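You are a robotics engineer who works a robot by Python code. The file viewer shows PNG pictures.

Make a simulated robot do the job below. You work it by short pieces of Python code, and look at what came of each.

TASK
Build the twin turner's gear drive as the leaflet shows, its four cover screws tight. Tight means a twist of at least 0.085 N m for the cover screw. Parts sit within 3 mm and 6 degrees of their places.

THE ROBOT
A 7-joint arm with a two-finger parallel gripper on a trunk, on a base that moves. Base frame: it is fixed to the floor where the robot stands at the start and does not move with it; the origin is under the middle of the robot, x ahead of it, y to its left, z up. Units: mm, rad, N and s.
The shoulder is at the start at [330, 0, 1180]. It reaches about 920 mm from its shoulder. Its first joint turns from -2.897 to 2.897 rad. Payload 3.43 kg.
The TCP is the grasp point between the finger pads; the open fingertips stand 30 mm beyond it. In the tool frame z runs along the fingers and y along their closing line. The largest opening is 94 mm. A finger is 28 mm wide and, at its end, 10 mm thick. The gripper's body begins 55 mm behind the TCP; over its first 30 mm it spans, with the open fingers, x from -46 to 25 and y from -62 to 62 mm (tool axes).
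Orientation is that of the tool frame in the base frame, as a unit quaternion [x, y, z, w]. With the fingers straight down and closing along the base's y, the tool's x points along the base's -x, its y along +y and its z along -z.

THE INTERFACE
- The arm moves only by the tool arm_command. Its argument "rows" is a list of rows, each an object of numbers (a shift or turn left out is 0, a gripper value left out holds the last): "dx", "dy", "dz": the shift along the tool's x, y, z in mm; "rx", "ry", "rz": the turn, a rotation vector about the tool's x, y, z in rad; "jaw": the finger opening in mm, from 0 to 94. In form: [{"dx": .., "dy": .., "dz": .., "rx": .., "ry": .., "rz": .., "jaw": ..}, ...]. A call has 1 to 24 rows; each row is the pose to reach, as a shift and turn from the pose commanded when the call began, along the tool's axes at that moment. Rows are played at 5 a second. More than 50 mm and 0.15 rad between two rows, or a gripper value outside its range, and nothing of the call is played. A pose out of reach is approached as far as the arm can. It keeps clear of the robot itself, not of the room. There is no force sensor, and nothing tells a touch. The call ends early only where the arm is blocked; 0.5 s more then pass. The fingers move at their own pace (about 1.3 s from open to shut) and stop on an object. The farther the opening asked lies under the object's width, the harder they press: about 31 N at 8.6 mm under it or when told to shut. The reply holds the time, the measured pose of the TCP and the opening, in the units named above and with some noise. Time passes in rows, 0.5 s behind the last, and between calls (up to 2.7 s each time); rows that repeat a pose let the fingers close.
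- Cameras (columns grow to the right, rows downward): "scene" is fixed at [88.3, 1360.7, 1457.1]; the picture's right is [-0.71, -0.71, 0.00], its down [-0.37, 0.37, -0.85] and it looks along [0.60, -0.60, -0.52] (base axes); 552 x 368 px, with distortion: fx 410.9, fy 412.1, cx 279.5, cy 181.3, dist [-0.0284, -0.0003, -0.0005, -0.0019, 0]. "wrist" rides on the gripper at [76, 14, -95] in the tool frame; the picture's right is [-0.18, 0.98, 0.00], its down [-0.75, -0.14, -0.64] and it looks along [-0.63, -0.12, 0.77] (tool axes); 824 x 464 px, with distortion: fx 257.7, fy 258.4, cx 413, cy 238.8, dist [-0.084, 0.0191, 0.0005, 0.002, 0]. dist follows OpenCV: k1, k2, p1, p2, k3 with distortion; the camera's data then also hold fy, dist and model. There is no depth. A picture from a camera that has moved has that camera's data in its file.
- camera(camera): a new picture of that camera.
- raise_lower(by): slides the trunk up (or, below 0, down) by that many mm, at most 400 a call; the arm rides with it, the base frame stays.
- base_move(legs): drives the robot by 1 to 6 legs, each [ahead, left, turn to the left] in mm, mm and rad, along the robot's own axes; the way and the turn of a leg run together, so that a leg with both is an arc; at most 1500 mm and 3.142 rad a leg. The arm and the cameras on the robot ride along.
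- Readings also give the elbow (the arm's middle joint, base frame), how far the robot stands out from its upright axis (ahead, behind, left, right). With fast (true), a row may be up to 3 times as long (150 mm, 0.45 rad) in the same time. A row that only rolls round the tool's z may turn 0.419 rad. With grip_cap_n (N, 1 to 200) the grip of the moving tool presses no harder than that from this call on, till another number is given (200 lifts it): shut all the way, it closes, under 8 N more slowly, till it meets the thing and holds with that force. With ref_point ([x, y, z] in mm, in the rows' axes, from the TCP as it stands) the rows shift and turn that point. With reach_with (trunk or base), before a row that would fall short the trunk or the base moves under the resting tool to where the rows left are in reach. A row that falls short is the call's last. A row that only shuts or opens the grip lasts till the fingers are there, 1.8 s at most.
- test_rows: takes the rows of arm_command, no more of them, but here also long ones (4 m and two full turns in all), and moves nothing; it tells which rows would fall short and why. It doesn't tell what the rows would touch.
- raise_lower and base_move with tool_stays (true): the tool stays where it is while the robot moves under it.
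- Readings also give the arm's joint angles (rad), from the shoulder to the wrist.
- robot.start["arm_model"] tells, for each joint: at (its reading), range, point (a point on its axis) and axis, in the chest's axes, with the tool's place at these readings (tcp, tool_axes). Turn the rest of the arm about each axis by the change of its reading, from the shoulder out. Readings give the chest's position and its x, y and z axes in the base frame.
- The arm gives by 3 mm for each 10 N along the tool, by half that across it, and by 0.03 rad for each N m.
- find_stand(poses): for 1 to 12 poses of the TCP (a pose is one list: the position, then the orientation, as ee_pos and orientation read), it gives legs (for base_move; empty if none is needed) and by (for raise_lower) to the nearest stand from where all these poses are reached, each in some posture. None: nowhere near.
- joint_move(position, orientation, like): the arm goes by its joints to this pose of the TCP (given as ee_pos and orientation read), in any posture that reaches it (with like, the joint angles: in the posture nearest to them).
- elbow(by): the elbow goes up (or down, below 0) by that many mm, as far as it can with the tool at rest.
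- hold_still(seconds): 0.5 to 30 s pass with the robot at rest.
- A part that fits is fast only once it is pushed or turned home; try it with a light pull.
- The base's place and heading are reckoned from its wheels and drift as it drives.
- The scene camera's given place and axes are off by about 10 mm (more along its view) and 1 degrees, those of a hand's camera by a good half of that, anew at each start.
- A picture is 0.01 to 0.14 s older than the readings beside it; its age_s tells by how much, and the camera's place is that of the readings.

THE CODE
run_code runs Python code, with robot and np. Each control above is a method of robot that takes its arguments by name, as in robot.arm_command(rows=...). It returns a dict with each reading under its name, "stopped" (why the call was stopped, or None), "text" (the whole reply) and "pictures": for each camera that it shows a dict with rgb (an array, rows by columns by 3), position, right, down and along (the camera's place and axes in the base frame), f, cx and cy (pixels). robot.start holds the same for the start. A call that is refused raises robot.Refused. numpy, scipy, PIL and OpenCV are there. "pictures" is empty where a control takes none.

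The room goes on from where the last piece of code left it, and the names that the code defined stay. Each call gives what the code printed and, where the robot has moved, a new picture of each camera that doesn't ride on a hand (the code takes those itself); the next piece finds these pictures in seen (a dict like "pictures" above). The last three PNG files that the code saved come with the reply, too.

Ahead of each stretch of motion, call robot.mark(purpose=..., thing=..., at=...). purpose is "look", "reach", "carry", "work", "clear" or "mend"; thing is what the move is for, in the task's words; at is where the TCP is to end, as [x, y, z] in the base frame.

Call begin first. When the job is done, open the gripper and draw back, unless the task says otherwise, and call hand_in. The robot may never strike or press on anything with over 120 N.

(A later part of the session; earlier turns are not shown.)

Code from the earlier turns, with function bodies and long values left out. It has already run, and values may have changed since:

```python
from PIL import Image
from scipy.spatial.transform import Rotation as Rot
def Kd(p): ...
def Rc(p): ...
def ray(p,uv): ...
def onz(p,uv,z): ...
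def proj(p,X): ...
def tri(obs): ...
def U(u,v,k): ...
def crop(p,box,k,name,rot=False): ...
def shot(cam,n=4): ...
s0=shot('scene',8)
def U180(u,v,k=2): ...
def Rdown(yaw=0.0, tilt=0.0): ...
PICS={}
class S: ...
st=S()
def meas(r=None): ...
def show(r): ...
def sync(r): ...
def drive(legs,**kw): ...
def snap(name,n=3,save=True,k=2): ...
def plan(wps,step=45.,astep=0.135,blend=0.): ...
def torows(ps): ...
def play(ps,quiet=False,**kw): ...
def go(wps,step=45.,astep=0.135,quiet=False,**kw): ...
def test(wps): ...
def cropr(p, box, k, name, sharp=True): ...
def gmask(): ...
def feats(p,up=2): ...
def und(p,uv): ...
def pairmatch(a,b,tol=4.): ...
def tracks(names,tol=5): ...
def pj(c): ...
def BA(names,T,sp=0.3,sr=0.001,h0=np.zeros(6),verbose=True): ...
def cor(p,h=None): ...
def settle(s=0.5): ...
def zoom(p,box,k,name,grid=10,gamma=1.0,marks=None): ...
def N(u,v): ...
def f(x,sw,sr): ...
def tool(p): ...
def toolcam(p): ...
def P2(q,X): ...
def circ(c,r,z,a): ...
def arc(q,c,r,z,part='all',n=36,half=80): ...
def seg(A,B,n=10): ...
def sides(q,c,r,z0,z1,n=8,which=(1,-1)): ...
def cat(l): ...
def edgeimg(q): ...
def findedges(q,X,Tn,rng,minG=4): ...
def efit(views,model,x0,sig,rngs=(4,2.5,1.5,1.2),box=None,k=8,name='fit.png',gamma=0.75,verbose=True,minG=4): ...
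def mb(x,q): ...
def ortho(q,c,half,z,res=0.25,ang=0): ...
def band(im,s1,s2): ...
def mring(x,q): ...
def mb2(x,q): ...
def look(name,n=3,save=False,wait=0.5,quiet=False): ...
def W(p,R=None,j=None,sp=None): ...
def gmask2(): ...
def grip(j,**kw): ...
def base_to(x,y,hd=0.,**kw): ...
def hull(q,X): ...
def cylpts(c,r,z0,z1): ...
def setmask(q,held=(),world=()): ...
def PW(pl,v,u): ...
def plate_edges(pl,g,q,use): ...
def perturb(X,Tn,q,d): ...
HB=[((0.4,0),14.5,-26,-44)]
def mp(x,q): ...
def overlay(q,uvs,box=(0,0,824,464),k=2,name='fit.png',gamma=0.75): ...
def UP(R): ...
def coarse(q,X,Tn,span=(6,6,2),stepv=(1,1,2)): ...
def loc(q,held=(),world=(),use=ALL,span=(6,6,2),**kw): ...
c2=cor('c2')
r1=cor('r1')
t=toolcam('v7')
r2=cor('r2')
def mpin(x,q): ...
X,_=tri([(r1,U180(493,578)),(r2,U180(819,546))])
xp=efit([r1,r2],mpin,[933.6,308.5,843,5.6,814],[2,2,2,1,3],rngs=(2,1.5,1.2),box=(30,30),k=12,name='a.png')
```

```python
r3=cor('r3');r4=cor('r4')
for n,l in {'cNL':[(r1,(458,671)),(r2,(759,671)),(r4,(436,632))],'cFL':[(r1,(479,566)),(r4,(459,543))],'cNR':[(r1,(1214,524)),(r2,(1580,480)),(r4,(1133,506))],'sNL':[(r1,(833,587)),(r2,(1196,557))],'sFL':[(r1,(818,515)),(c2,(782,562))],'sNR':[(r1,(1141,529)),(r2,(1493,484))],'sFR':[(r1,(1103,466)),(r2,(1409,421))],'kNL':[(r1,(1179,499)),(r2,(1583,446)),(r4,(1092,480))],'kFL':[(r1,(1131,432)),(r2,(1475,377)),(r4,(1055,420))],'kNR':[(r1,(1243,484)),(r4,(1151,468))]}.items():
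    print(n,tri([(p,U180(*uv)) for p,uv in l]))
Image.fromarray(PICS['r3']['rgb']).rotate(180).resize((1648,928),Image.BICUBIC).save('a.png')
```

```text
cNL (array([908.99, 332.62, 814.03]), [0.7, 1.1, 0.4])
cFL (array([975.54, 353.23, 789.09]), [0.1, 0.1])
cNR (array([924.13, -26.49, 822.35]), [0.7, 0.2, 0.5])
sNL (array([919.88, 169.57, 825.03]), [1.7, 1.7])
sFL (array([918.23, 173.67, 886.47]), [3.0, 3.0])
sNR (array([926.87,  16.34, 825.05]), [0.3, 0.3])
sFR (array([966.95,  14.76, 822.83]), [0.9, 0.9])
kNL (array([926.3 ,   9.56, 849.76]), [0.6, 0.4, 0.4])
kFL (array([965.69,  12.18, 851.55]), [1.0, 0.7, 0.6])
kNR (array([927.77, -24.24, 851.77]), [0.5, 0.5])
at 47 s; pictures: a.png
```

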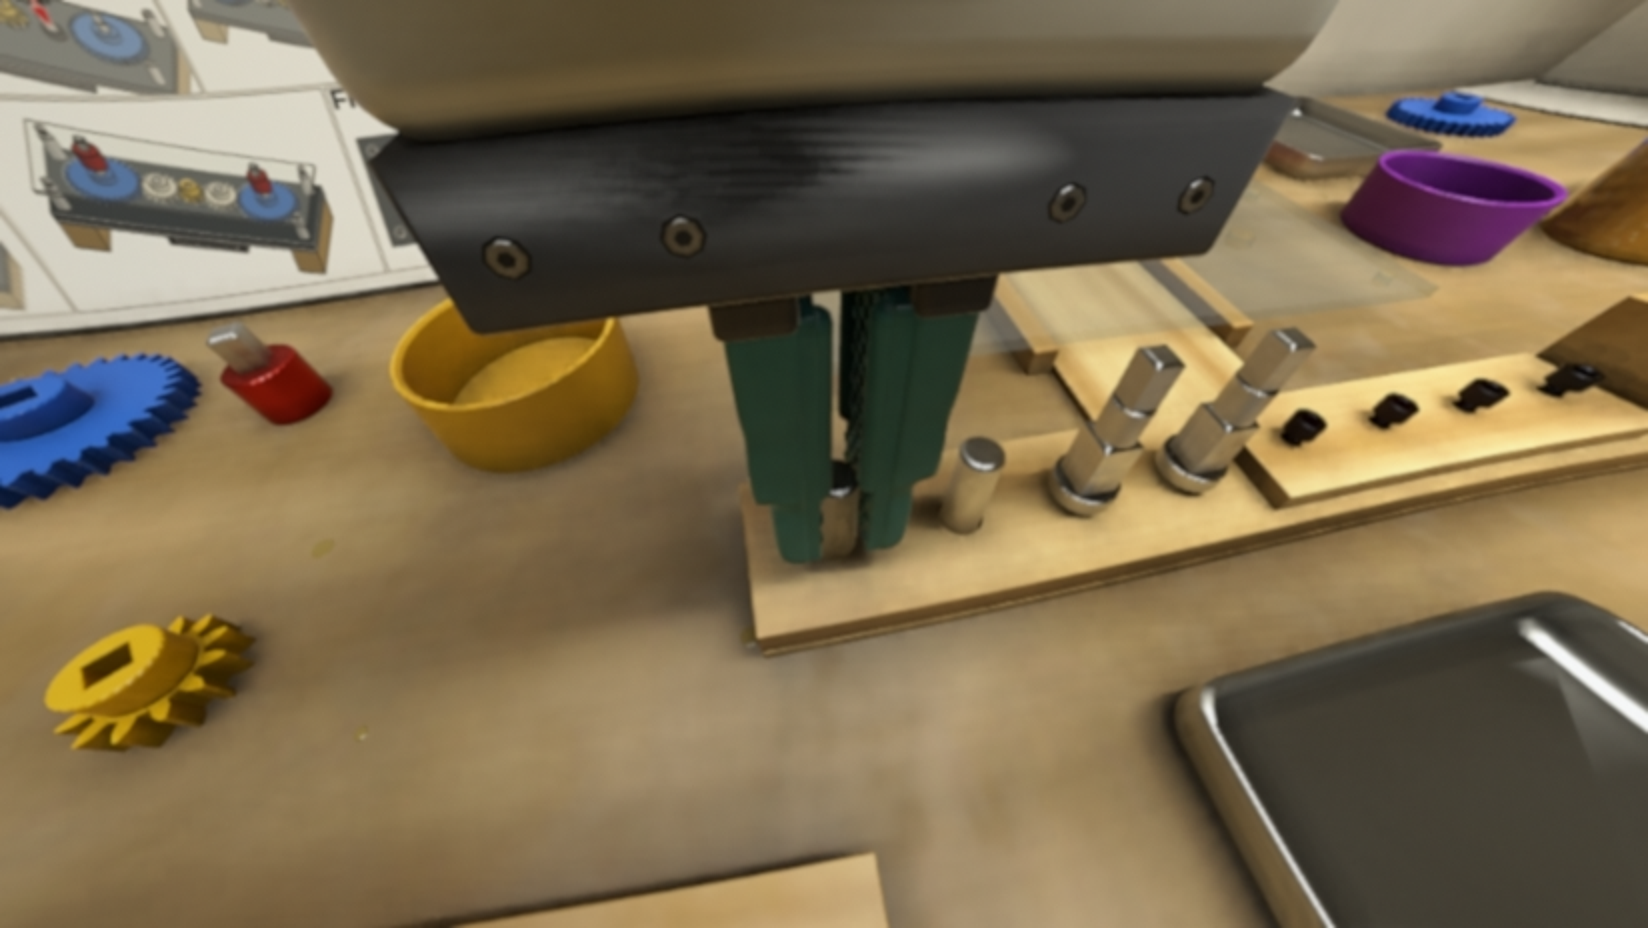

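```python
def rack_edges(pl,g,q,use):
    vN,vF,uL,s,vN2,vF2,uL2,h2,hp,rp,rh,uL3,uR3,h3=g; z=pl[2]; P=lambda v,u,h=0:[*PW(pl,v,u),z+h]
    o=[seg(P(vN,uL-4),P(vN,-290),30),seg(P(vN+4,uL),P(vF-4,uL),10),seg(P(vN2,uL2-4,h2),P(vN2,-285,h2),14),seg(P(vF2,uL2-4,h2),P(vF2,-270,h2),14),seg(P(vN2+3,uL2,h2),P(vF2-3,uL2,h2),8),
       seg(P(vF,uL-3),P(vF,-110),14)]
    if 'kb' in use: o+=[seg(P(vN2+3,uL3,h3),P(vF2-3,uL3,h3),6),seg(P(vN2+3,uR3,h3),P(vF2-3,uR3,h3),6),seg(P(vN2,uL3-3,h3),P(vN2,uR3+3,h3),6)]
    for k in(0,1):
        c=PW(pl,0,-k*s)
        if 'pin%d'%k in use: o+=[arc(q,c,rp,z+hp-1,'far',half=80,n=20),arc(q,c,rh,z,'near',half=80,n=20)]
        if 'hole%d'%k in use: o+=[arc(q,c,rh,z,'all',n=20)]
    return cat(o)
RK=np.array([934.5,308.6,814,0.04]); GR=np.array([-25,25,25,39,-20,20,-137,10.5,30,5.5,6,-297,-333,36.5])
uses={'c2':('pin0','pin1','kb'),'r1':('pin0','pin1','kb'),'r2':('pin0','pin1','kb'),'r3':('pin1',),'r4':('hole0','pin1','kb')}
vs=[]
for i,n in enumerate(uses):
    q=cor(n); setmask(q,HB if n=='c2' else [((-1,0),7,-10,-58)] if n in('r3','r4') else [],[(PW(RK,0,-78),10,814,872),(PW(RK,0,-117),10,814,872)]); q['i']=i; q['use']=uses[n]; vs.append(q)
    q['d0']=coarse(q,*rack_edges(RK,GR,q,q['use']),span=(3,3,0),stepv=(.5,.5,1)); print(n,q['d0'])
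def mr(x,q): return perturb(*rack_edges(x[:4],x[4:18],q,q['use']),q,x[18+6*q['i']:24+6*q['i']])
xr=efit(vs,mr,[*RK,*GR]+[0]*30,[3,3,3,.02]+[1.5]*9+[.3,.3,2,2,2]+[.8,.8,.8,3,3,3]*5,rngs=(3.5,2.5,1.5,1.2),name=None)
overlay(vs[2],P2(vs[2],mr(xr,vs[2])[0]),(360,170,824,350),4,'a.png');overlay(vs[3],P2(vs[3],mr(xr,vs[3])[0]),(360,150,824,330),4,'b.png')
q=vs[3]; tp,tR=tool('r3'); Xw=perturb(np.array([[xr[0],xr[1],xr[2]+xr[12]]]),np.zeros((1,3)),q,xr[36:42])[0][0]; print('pin top in hand',UP(tR).inv().apply(Xw-tp))
```

```text
c2 [-0.5  0.   0. ]
r1 [1.5 1.5 0. ]
r2 [-0.5 -0.5  0. ]
r3 [2. 1. 0.]
r4 [1. 1. 0.]
fit [ 933.96  309.41  816.17    0.04  -24.86   25.31   24.89   39.03  -19.95
   20.49 -138.31    8.55   30.67    5.71    6.44 -298.17 -334.58   32.84
   -0.34   -0.5    -0.36   -0.82    2.13    0.36    0.47    0.03    0.51
   -3.46   -0.83   -1.19   -0.94   -0.05   -0.07   -2.93    0.59   -0.59
    0.92    1.28    0.07    0.12   -1.6     1.41   -0.16   -0.69    0.01
   -1.6    -0.85   -0.7 ] sd [0.53 0.49 0.74 0.   0.11 0.15 0.13 0.15 0.17 0.2  0.4  0.33 0.24 0.09
 0.07 0.86 0.98 0.39 0.59 0.6  0.51 1.63 1.96 1.45 0.51 0.5  0.42 1.43
 2.09 1.43 0.5  0.47 0.46 1.28 2.13 1.4  0.48 0.5  0.48 1.86 2.42 1.49
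 0.53 0.56 0.45 1.53 2.09 1.47] med px 0.08 n 558 / 702
pin top in hand [ -2.63   0.61 -10.1 ]
at 47 s; pictures: a.png, b.png
```

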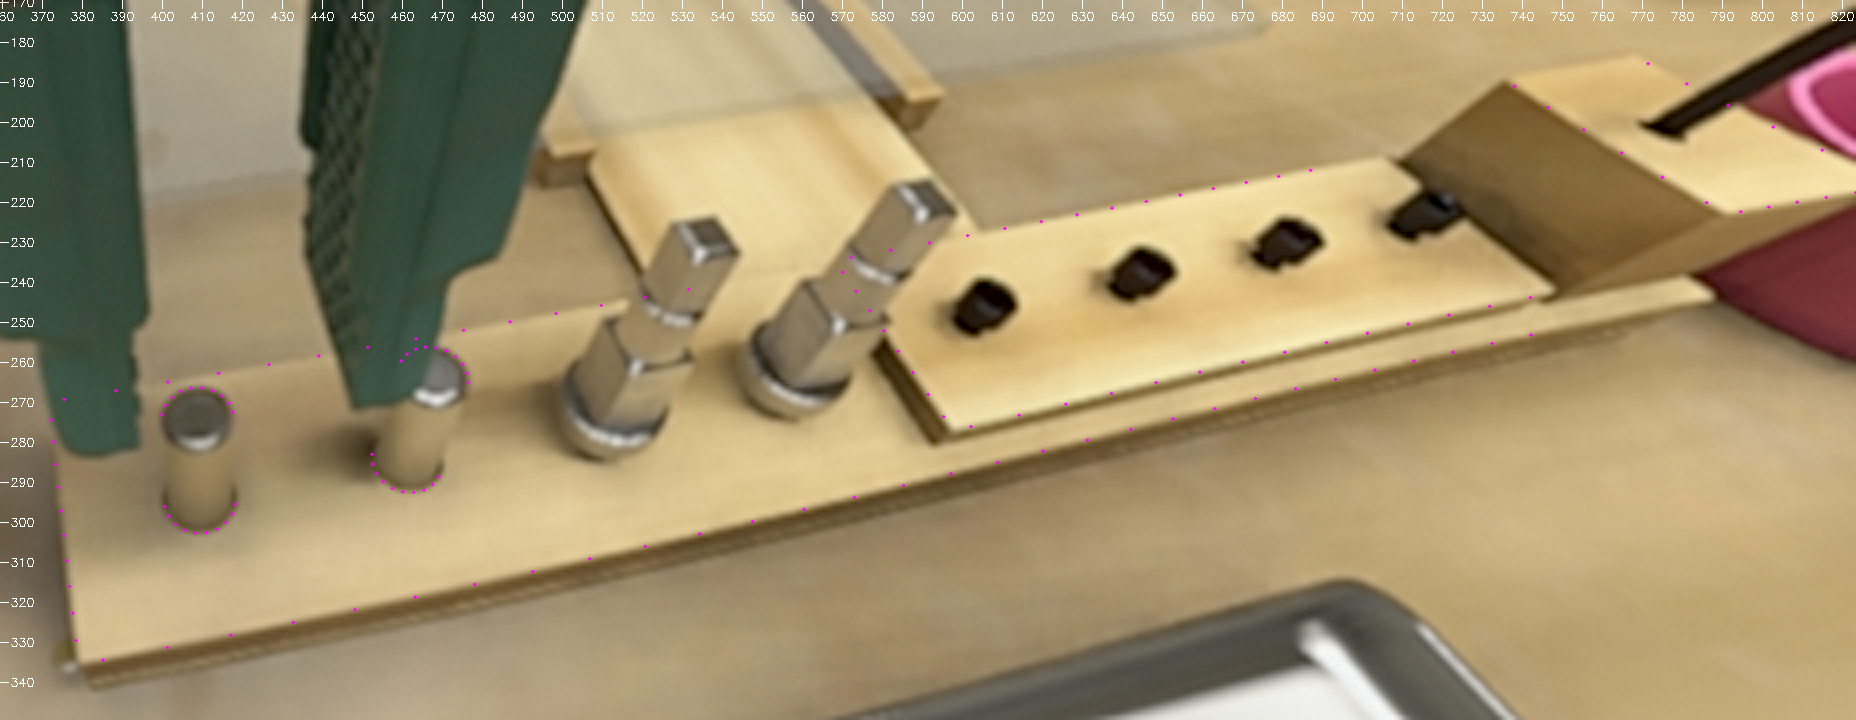

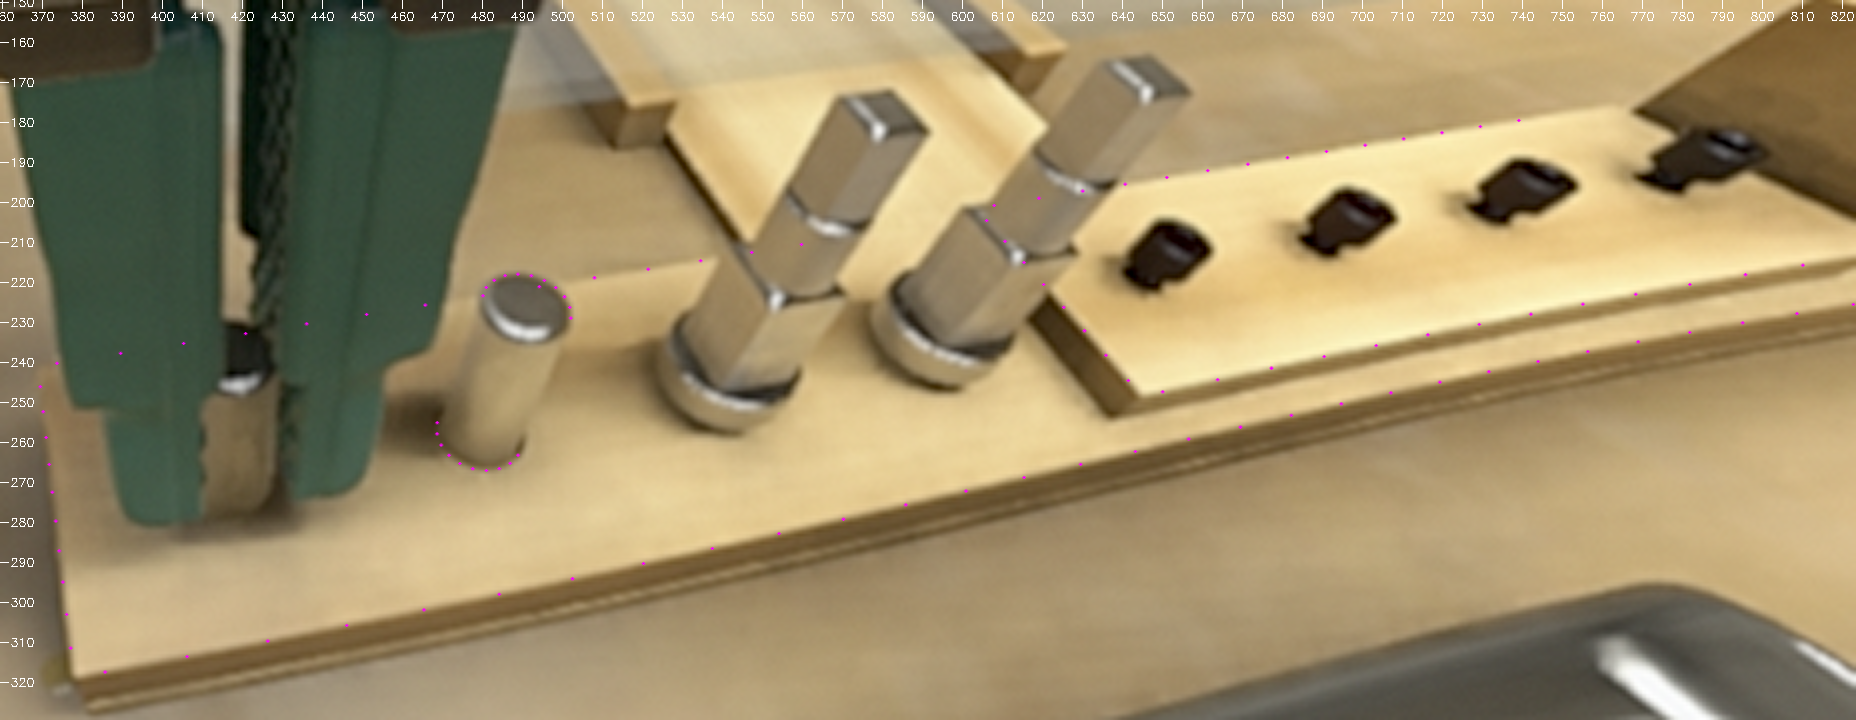

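```python
RK=xr[:4].copy(); GR=xr[4:18].copy()
t=toolcam('r4')
def mhp(x,q): return cat([arc(q,x[:2],x[5],x[2]-1,(160,195),n=60),arc(q,x[:2],x[5],x[2]-1.2,(-25,25),n=50),sides(q,x[:2],x[5],x[3]+2,x[3]+10,n=5),arc(q,x[:2],x[5]-0.2,x[3]+1,'near',half=70,n=20)])
xh=efit([t],mhp,[-2.6,0.2,-10.1,-52.5,0,5.5],[1,1,0.3,3,1,0.2],rngs=(2.5,1.5,1.2),box=(30,40),k=12,name='a.png')
hold=np.array([xh[0],xh[1],xh[3]]); HP=[(hold[:2],7,-8,hold[2]-1)]
PL=np.array([822,-476,860.7,0.044])
tgt=np.r_[PW(PL,0,37.5),PL[2]+14]-UP(Rdown(0.044)).apply(hold)
st.op=np.array([-2.5,-0.8,0]); st.oR=Rot.from_rotvec([-0.002,-0.001,-0.001])
go([([850,-100,985],Rdown(0.044)),([828,-380,975],None),W(tgt+[0,0,15],Rdown(0.044)),W(tgt,None,None,15)])
USE=('H2','h2','h1','posts','rim')
q=look('i1'); at=loc(q,HP,use=USE,name='fit.png',box=(300,190,580,330),k=6)
e=st.tp+UP(st.tR).apply(hold)-at(0,37.5); print('part-hole',e)
```

```text
fit [ -2.52  -0.28 -10.08 -53.77   0.     5.41] sd [0.23 0.12 0.29 0.52 1.   0.07] med px 0.19 n 24 / 31
t 50.4 tcp [ 824.  -436.   929.1] err [-1.36  1.34  0.63] rerr(mrad) [-4.05  0.96 -3.  ] jaw 10.5 stop None
  q [-0.225, 1.203, 1.634, 1.894, -1.201, -1.627, -1.709] elbow [883.4, -111.2, 1127.6] base [212.6, -150.0, 0.002] trunk [-459.0, 151.0]
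i1 tool [ 821.42 -438.54  929.47] off [-3.94 -1.19  1.  ] [-6.9  -1.23 -5.26] yaw/tilt [-4.9  -0.12 39.73] jaw 10.5
plate [ 821.94 -476.95  861.77] yaw 0.0444 tilt [-4.3   0.52] n 210 / 274 med 0.17
part-hole [-1.28  0.98 13.91]
at 51 s; pictures: scene, a.png, fit.png
```

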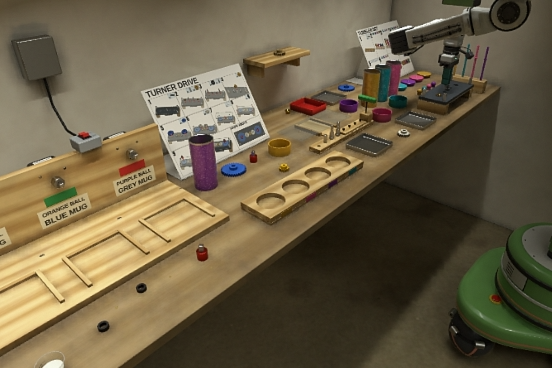

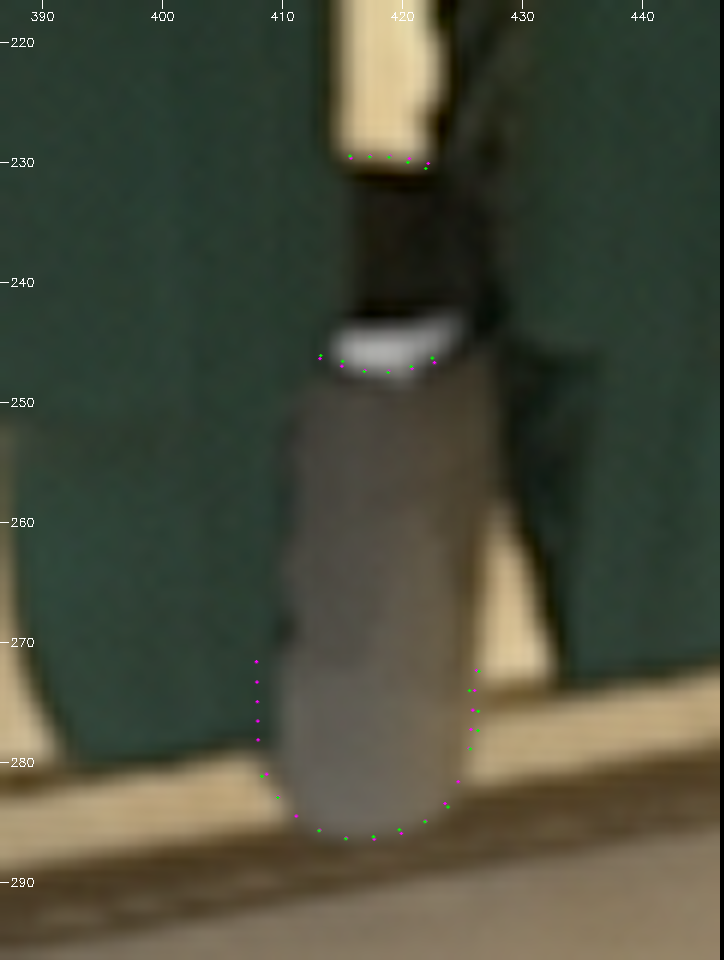

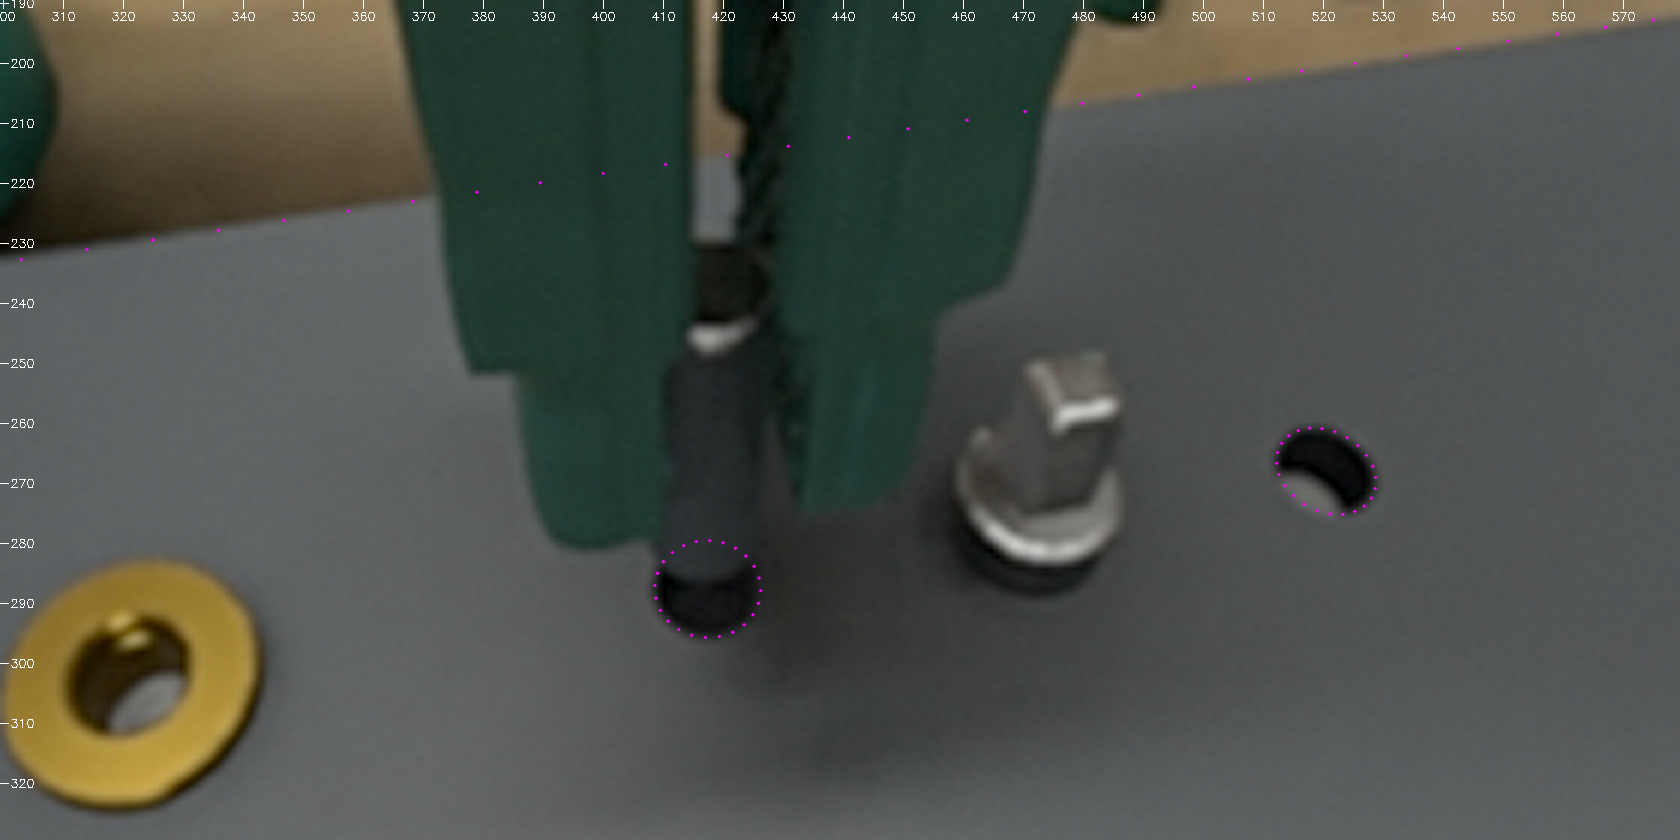

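```python
def err(q,v,u,h=0,quiet=False):
    e=st.tp+UP(st.tR).apply(hold)-q['at'](v,u,h)
    if not quiet: print('part-target',e)
    return e
def rel(d,j=None,sp=45,R=None): return (st.p+np.array(d,float),R,j,sp)
go([rel(-e+[0,0,3],sp=5)],quiet=True)
q=look('i2'); at=loc(q,HP,use=('H2','h2','posts','rim')); e=err(q,0,37.5)
if np.hypot(*e[:2])<1.0:
    robot.mark(purpose='work',thing='pin',at=[823,-438,902])
    go([rel(-e+[0,0,1],sp=2),rel(-e+[0,0,-3],sp=2),rel(-e+[0,0,-17],sp=4)],quiet=True)
    q=look('i3'); at=loc(q,HP,use=('H2','h2','posts','rim'),name='fit.png',box=(300,170,580,310),k=6); e=err(q,0,37.5)
```

```text
i2 tool [ 823.63 -439.15  918.84] off [-3.   -0.83  1.28] [-5.59 -2.36 -4.52] yaw/tilt [-3.62 -1.29 40.48] jaw 10.5
plate [ 822.35 -476.68  861.75] yaw 0.0454 tilt [-3.18 -0.58] n 204 / 250 med 0.19
part-target [ 0.47 -0.04  3.23]
i3 tool [ 823.46 -438.25  902.57] off [-2.7   0.03  5.24] [-6.94  1.41  3.81] yaw/tilt [-4.89  2.53 48.81] jaw 10.5
plate [ 822.69 -475.63  862.26] yaw 0.0450 tilt [-6.01  0.29] n 197 / 250 med 0.17
part-target [ -0.14   0.03 -13.52]
at 55 s; pictures: scene, fit.png
```

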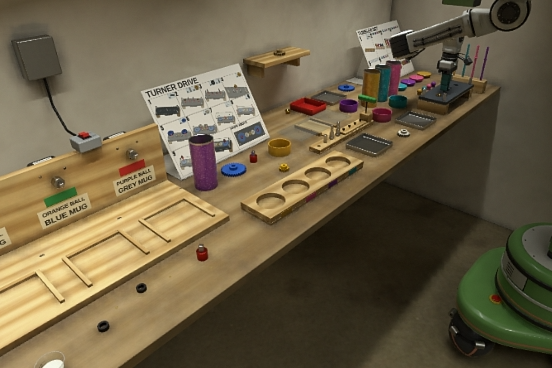

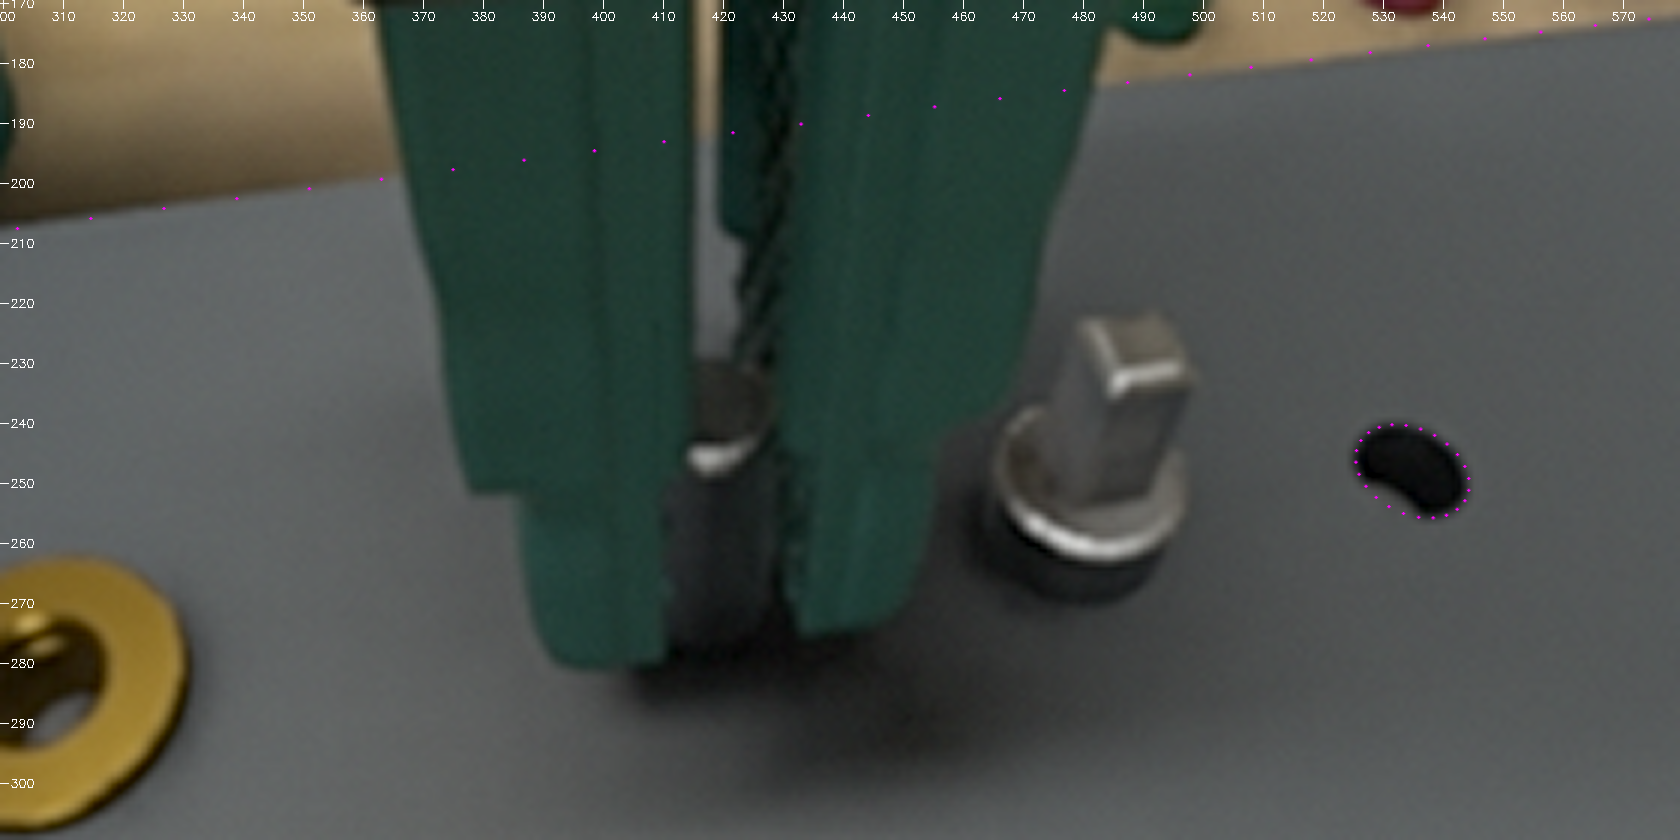

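```python
def release(j,up,over=None,push=0,sp=25):
    "ease off the push, open, and rise; returns waypoints"
    w=[]
    if push: w.append(rel([0,0,-push],sp=3))
    w+=[rel([0,0,over],sp=9),rel([0,0,over],j)]
    return w+[rel([0,0,over+up],j,sp)]
def locr(q,use,held=(),world=None,name=None,span=(5,5,2),box=(200,150,720,350),k=3):
    global RK
    if world is None: world=[(PW(RK,0,-78),10,816,872),(PW(RK,0,-117),10,816,872)]
    setmask(q,held,world); d=coarse(q,*rack_edges(RK,GR,q,use),span=span)
    def m(x,q): return perturb(*rack_edges(x[:4],GR,q,use),q,np.r_[0,0,0,x[4:6],0])
    x=efit([q],m,[*(RK+np.r_[d,0]),-2,0],[4,4,2,.008,3,3],rngs=(3,2,1.5,1.2),name=None,verbose=False)
    E=findedges(q,*m(x,q),1.2); r=((P2(q,m(x,q)[0])-E[0])*E[1]).sum(1); ok=E[2]>0.3
    print('rack',x[:3],'yaw %.4f'%x[3],'tilt',x[4:],'n',ok.sum(),'/',len(ok),'med %.2f'%np.median(np.abs(r[ok]))); RK=x[:4].copy()
    if name: overlay(q,P2(q,m(x,q)[0]),box,k,name)
    def at(v,u,h=0): return perturb(np.array([[*PW(x[:4],v,u),x[2]+h]]),np.zeros((1,3)),q,np.r_[0,0,0,x[4:6],0])[0][0]
    q['at']=at; return at
OP0=np.array([-3,-0.8,0.3]); OR0=Rot.from_rotvec([-0.002,-0.001,-0.001])
def nominal(): st.op=OP0.copy(); st.oR=OR0
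robot.mark(purpose='clear',thing='pin',at=[823,-438,945])
go(release(22,40,6,push=2.5),quiet=True)
robot.mark(purpose='reach',thing='pin',at=[935,270,858])
nominal(); c=PW(RK,0,-39)
go([([835,-330,980],None),([855,-100,980],None),([875,100,965],None),W([c[0]-5,c[1]-8,925],Rdown(0.04)),W([*c,893],Rdown(0.04),22,25)],quiet=True)
q=look('r5'); at=locr(q,('hole0','pin1','kb'),name='fit.png'); print(at(0,-39,30.7)-st.tp)
```

```text
r5 tool [934.26 270.68 893.27] off [-4.37 -0.56  0.57] [-3.21 -0.46 -0.35] yaw/tilt [-1.2   0.56 40.65] jaw 21.6
rack [933.57 309.92 816.76] yaw 0.0435 tilt [-4.36  0.02] n 132 / 148 med 0.17
[  1.01  -0.32 -45.75]
at 61 s; pictures: scene, fit.png
```

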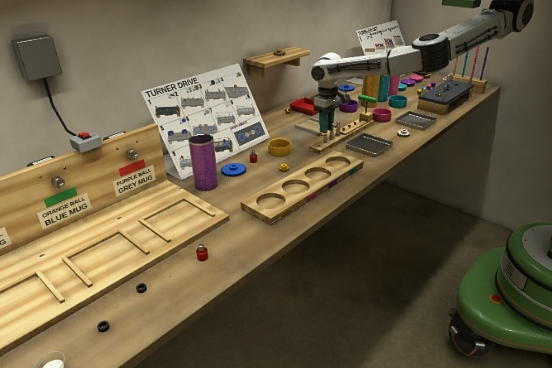

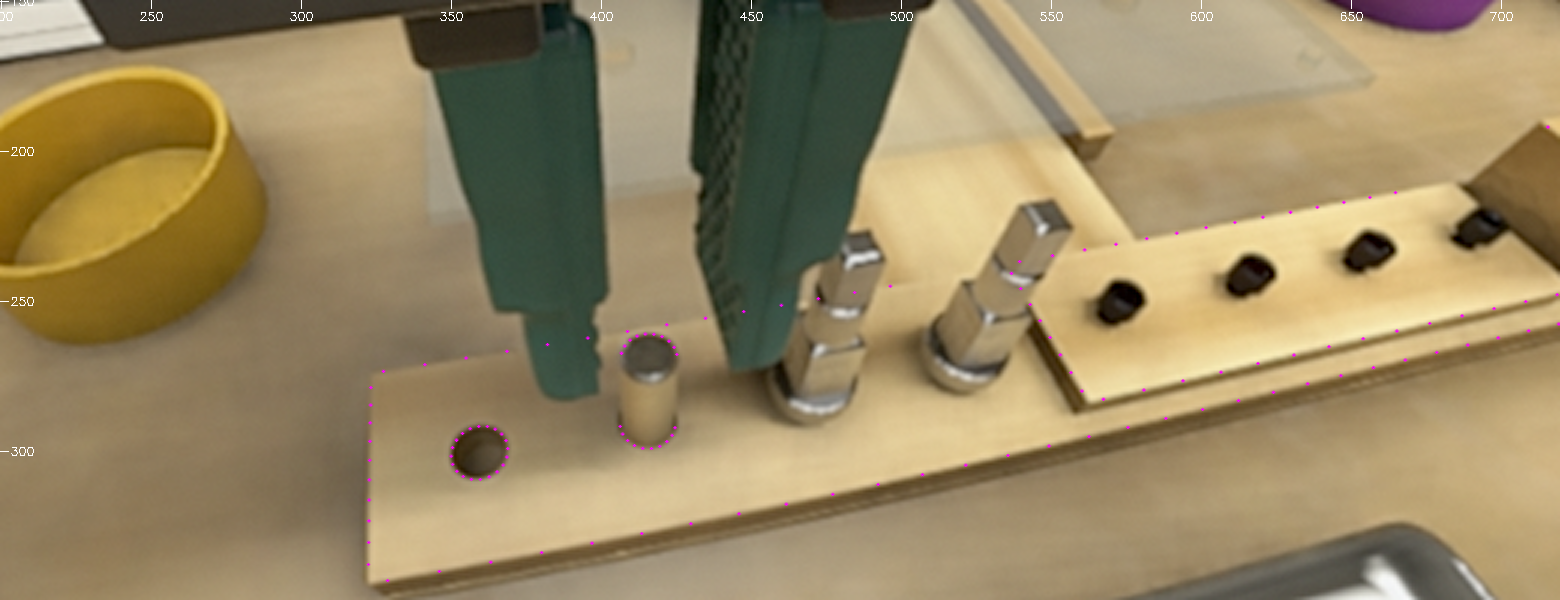

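```python
d=at(0,-39,30.7)-st.tp+[0,0,12]
go([rel([d[0],d[1],-12],sp=12),rel(d,sp=11),rel(d,0)],quiet=True)
q=look('r6',wait=0); at=locr(q,('hole0',),held=[((0,0),7,-10,-58)]); ih=UP(st.tR).inv().apply(at(0,-39,30.7)-st.tp); print('top in hand',ih)
robot.mark(purpose='carry',thing='pin',at=[824,-513,920])
nominal(); hold=np.array([ih[0],0,ih[2]-43.7]); PL=np.array([822.2,-476.5,861.3,0.0445])
tgt=np.r_[PW(PL,0,-37.5),PL[2]+6]-UP(Rdown(0.044)).apply(hold)
go([rel([0,0,20],sp=10),rel([0,0,65],sp=30),([880,150,965],Rdown(0.044)),([850,-100,985],None),([830,-440,985],None),W(tgt+[0,0,30],Rdown(0.044)),W(tgt,None,None,15)],quiet=True)
q=look('i4'); t=toolcam('i4')
xh=efit([t],mhp,[ih[0],-0.2,ih[2],hold[2],0,5.4],[1,.3,0.3,1,1,0.1],rngs=(2.5,1.5,1.2),box=(30,40),k=10,name='a.png')
hold=np.array([xh[0],xh[1],xh[3]]); HP=[(hold[:2],7,-8,hold[2]-1)]
at=loc(q,HP,use=('H2','posts','rim'),name='fit.png',box=(230,190,580,330),k=5); e=err(q,0,-37.5)
```

```text
r6 tool [935.93 270.13 859.6 ] off [-3.7  -0.79  0.65] [-2.32 -2.24  0.47] yaw/tilt [-0.34 -1.24 41.47] jaw 10.5
rack [933.52 309.49 816.96] yaw 0.0456 tilt [-0.51 -0.54] n 92 / 110 med 0.17
top in hand [ -0.58   0.37 -11.89]
i4 tool [ 824.6  -514.11  922.83] off [-2.84 -0.97  0.24] [-1.47 -0.18  2.69] yaw/tilt [ 0.55  0.82 47.69] jaw 10.4
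fit [ -0.44  -0.04 -11.88 -55.6    0.     5.47] sd [0.22 0.18 0.27 0.52 1.   0.07] med px 0.12 n 17 / 31
plate [ 821.38 -475.8   860.49] yaw 0.0441 tilt [-3.66 -0.32] n 165 / 226 med 0.20
part-target [ 1.04 -0.33  6.68]
at 70 s; pictures: scene, a.png, fit.png
```

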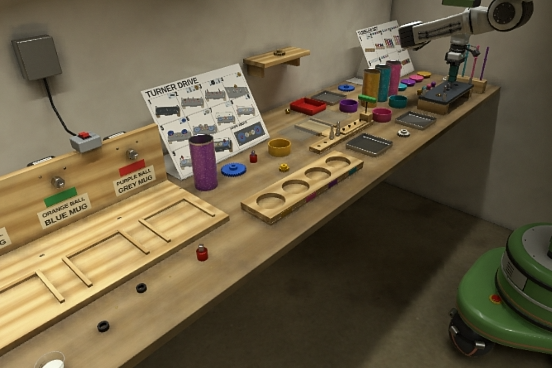

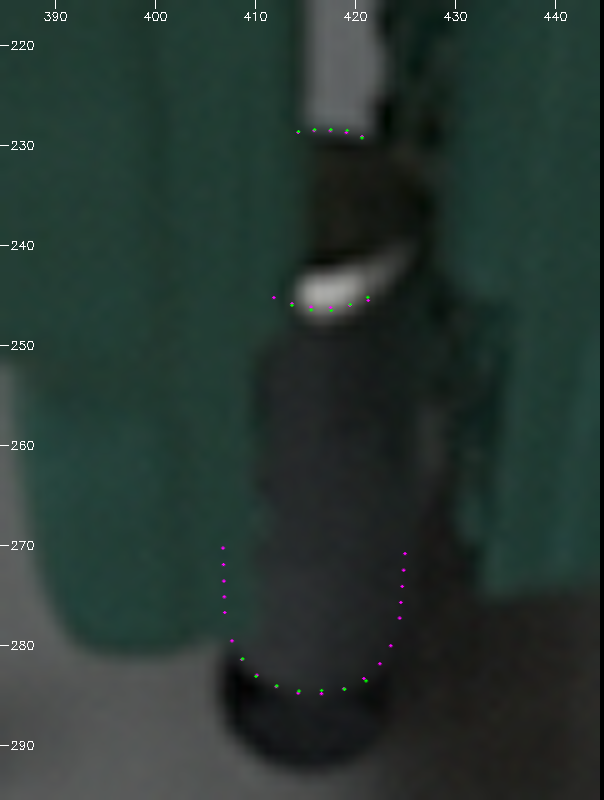

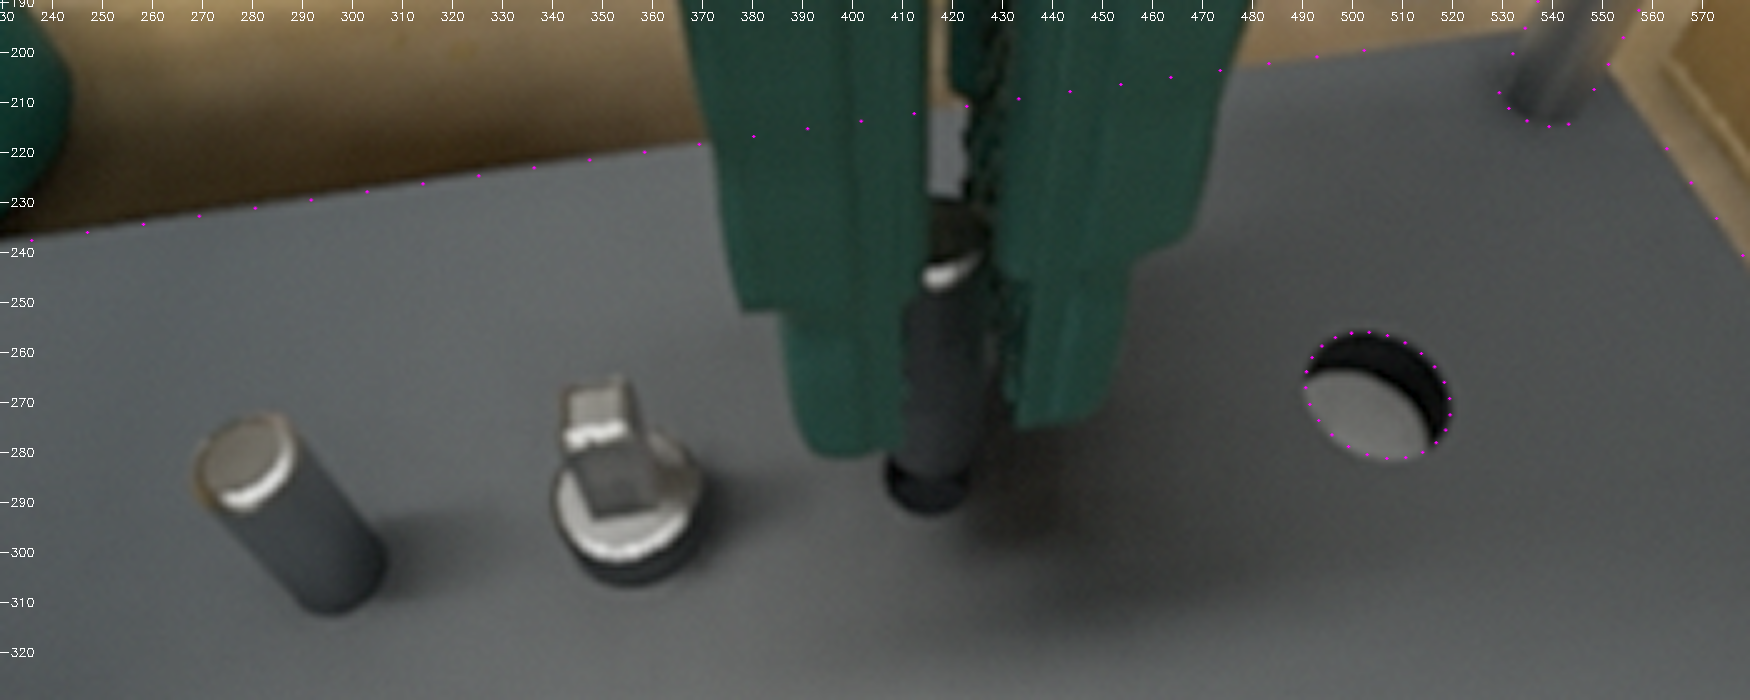

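```python
robot.mark(purpose='work',thing='pin',at=[824,-513,903])
go([rel(-e+[0,0,2.5],sp=2.2),rel(-e+[0,0,-5],sp=2)],quiet=True)
q=look('i5',wait=0); at=loc(q,HP,use=('H2','posts','rim')); e=err(q,0,-37.5)
if e[2]<-3:
    go([rel([0,0,-19.5-e[2]],sp=4)],quiet=True)
    q=look('i6',wait=0); at=loc(q,HP,use=('H2','posts','rim'),name='fit.png',box=(230,170,580,330),k=5); e=err(q,0,-37.5)
```

```text
i5 tool [ 824.03 -514.    913.07] off [-2.37 -1.19  2.15] [-3.53 -0.36  4.09] yaw/tilt [-1.52  0.68 49.09] jaw 10.4
plate [ 822.1  -476.24  861.77] yaw 0.0452 tilt [-4.65  2.44] n 161 / 226 med 0.20
part-target [ 0.11  0.21 -4.17]
i6 tool [ 824.36 -513.55  902.44] off [-2.05 -0.74  6.85] [-5.96 -4.83  3.8 ] yaw/tilt [-4.05 -3.73 48.8 ] jaw 10.4
plate [ 822.08 -475.97  860.5 ] yaw 0.0452 tilt [-4.37 -1.43] n 154 / 226 med 0.20
part-target [  0.16   0.18 -13.83]
at 73 s; pictures: scene, fit.png
```

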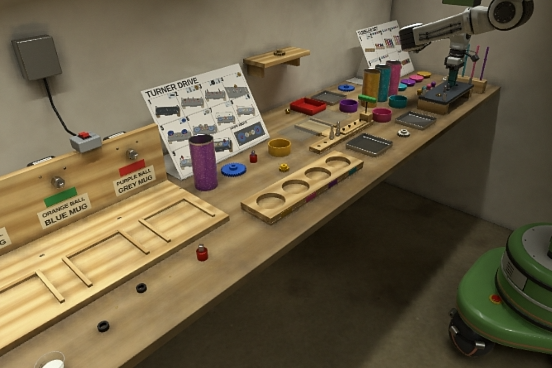

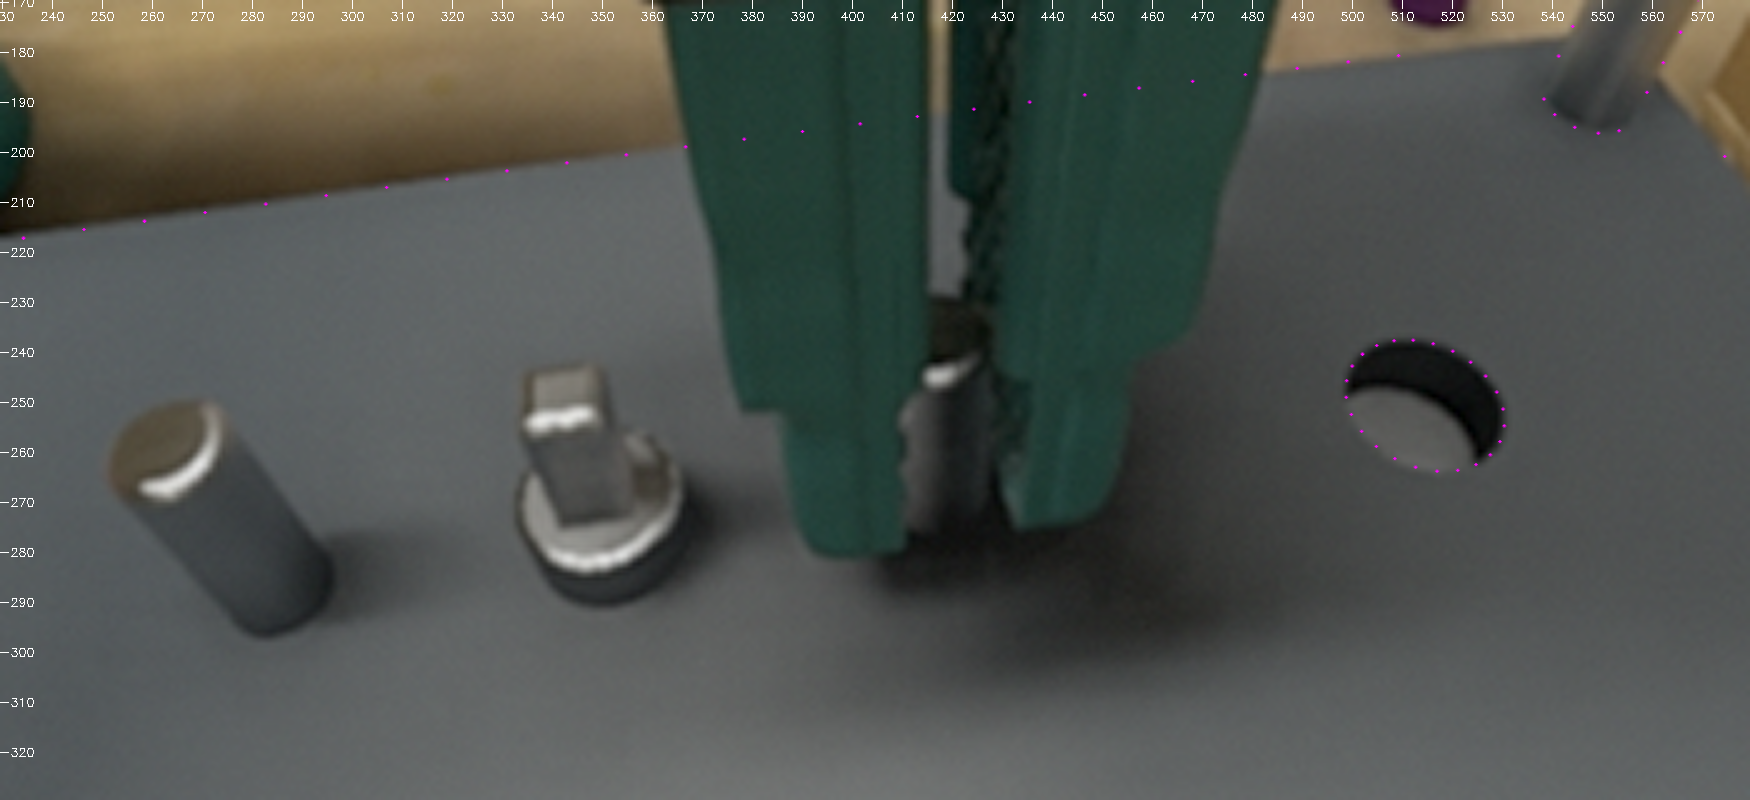

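```python
V={n:cor(n) for n in PICS}
for n,l in {'sFLt':[('v3',(1434,542)),('v4',(1378,355))],'sFLb':[('v3',(1438,584)),('v4',(1376,387))],'sBL':[('v3',(1237,547)),('v4',(1211,362))],'sFRt':[('v2',(1516,264)),('v5',(1435,124))],'sFRb':[('v2',(1506,287)),('v5',(1425,149))],'brL':[('v3',(1428,671)),('v4',(1349,467))],'brR':[('v2',(1392,337)),('v5',(1326,207)),('v6',(1459,54))],
 'trayFL':[('v2',(1273,485)),('v4',(1529,689)),('v5',(1214,360)),('v7',(1343,105))],'trayNL':[('v2',(1385,563)),('v5',(1316,419)),('v7',(1468,152)),('p1',(181,376)),('p2',(150,287))],'bush2':[('v4',(1520,733)),('v5',(1196,388)),('p1',(210,327)),('p2',(183,250))],'blue2':[('v5',(1456,341)),('r2',(1406,152)),('r3',(1459,98)),('c1',(1392,217))]}.items():
    print(n,tri([(V[p],U180(*uv)) for p,uv in l]))
print('wall',[onz(V['v4'],U180(*uv),800) for uv in[(1300,680),(1500,670)]],onz(V['p1'],U180(100,317),800))
print('cover',[onz(V['r1'],U180(*uv),826) for uv in[(533,480),(565,334),(1090,401)]])
crop(s0,(225,30,330,125),12,'a.png')
```

```text
sFLt (array([1254.36,  260.18, 1058.8 ]), [1.5, 1.5])
sFLb (array([1247.  ,  269.09, 1040.04]), [0.4, 0.4])
sBL (array([1364.35,  278.53, 1056.54]), [0.1, 0.1])
sFRt (array([1239.66,   13.23, 1060.18]), [0.8, 0.8])
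sFRb (array([1236.71,   13.87, 1043.19]), [0.4, 0.4])
brL (array([1286.98,  236.25,  989.1 ]), [0.5, 0.5])
brR (array([ 931.38,  544.25, 1059.89]), [41.9, 13.8, 31.3])
trayFL (array([1290.26,   84.89,  834.53]), [1.1, 1.3, 2.4, 1.2])
trayNL (array([1172.19,   75.55,  825.51]), [2.6, 3.4, 4.4, 1.8, 0.8])
bush2 (array([1268.26,  118.81,  814.  ]), [4.2, 4.8, 4.2, 3.1])
blue2 (array([1283.32, -326.3 ,  821.36]), [1.3, 2.8, 2.4, 1.8])
wall [array([1352.55,  179.05,  800.  ]), array([1364.5 ,   -6.35,  800.  ])] [1325.76  259.88  800.  ]
cover [array([1000.52,  313.02,  826.  ]), array([1123.6 ,  317.75,  826.  ]), array([1012.64,    0.29,  826.  ])]
at 73 s; pictures: a.png
```

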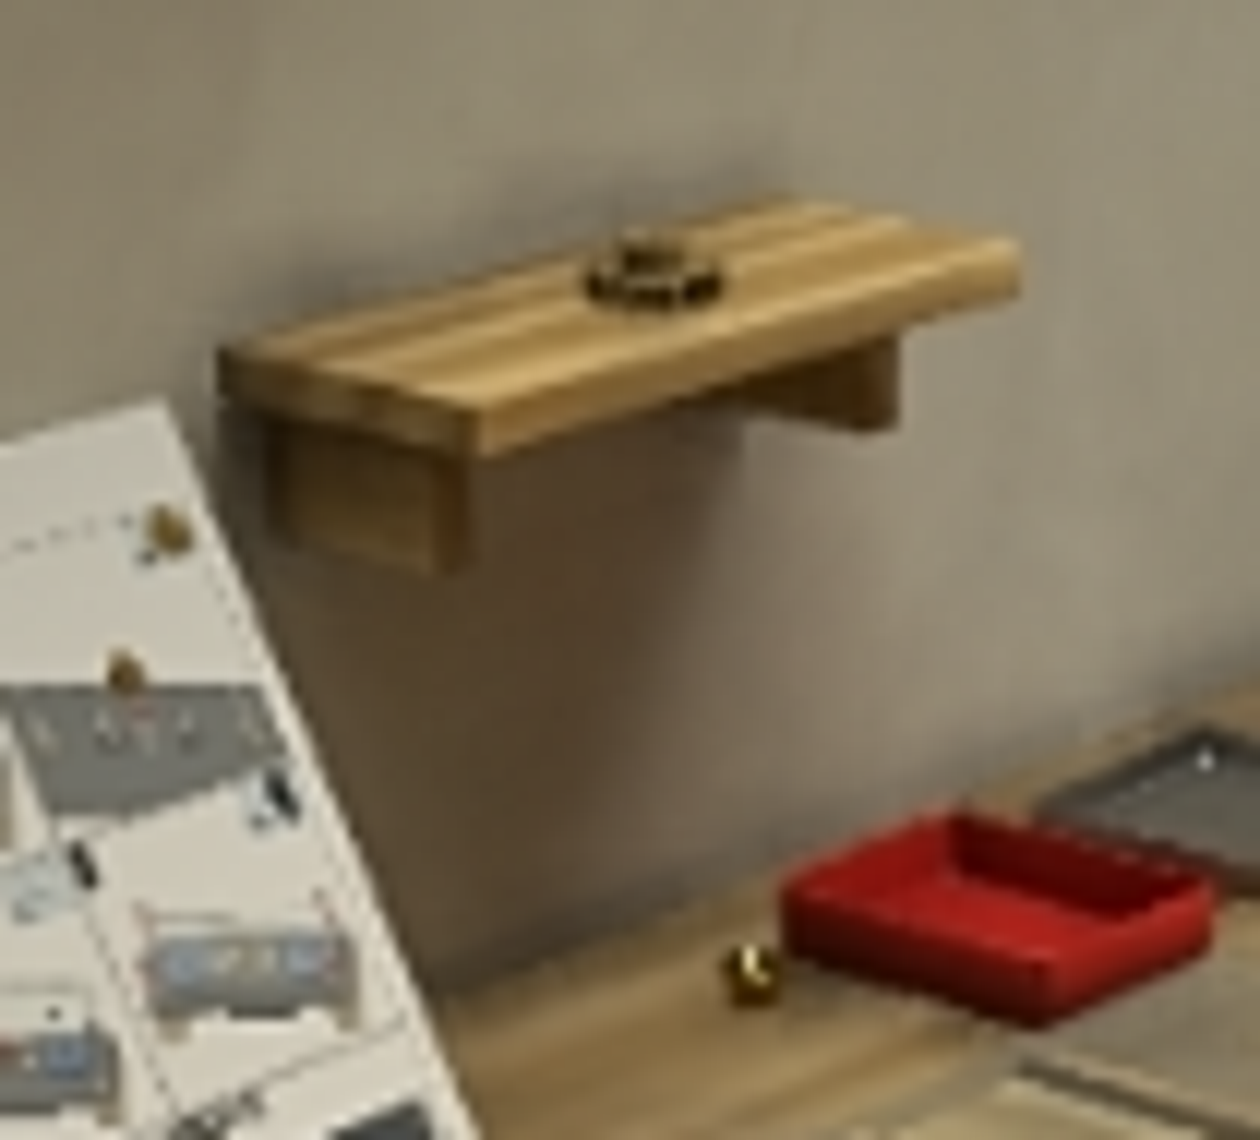

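```python
robot.mark(purpose='clear',thing='pin',at=[850,-420,985])
go(release(22,40,5.5)+[([850,-420,985],None,33)],quiet=True)
q=look('i7',wait=0); at=loc(q,use=('H2','posts','rim'))
for u in(37.5,-37.5):
    c=at(0,u); x=efit([q],lambda x,q:arc(q,x[:2],5.3,x[2]-0.8,'far',half=100,n=30),[c[0],c[1],c[2]+30],[.1,.1,2],rngs=(2,1.5),name=None,verbose=False); print('pin top',x[2]-c[2])
robot.mark(purpose='reach',thing='bush',at=[1255,118,836])
Rt=Rdown(0.04,0.56)
print(robot.find_stand(poses=[[1255,118,836,*Rt.as_quat()],[815,-576,900,*Rt.as_quat()]])['text'])
base_to(300,-110)
test([([950,-200,1010],Rdown(0.04,0.1)),([1060,60,1010],Rdown(0.04,0.4)),([1190,118,900],Rt),([1255,118,836],Rt)])
snap('b0');
```

```text
i7 tool [ 847.33 -420.44  986.53] off [-2.67 -0.44  1.53] [-2.61 -2.63  2.45] yaw/tilt [-0.65 -1.61 47.46] jaw 32.8
plate [ 822.53 -476.02  861.47] yaw 0.0446 tilt [-4.29 -0.48] n 197 / 226 med 0.17
pin top 27.909982147996402
pin top 29.457912008079006
legs: [[150.0, 75.0, 0.0]]
by: 0.0
t 76.1 tcp [ 937.5 -375.8  985.8] err [-2.11  1.83  0.48] rerr(mrad) [ 0.2  -0.76  3.29] jaw 32.8 stop None
  q [-0.267, 1.304, 1.557, 1.908, -1.325, -1.672, -1.672] elbow [983.4, -51.9, 1167.2] base [300.5, -112.9, 0.002] trunk [-460.0, 150.0]
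every row is in reach
at 76 s; pictures: scene, b0.png
```

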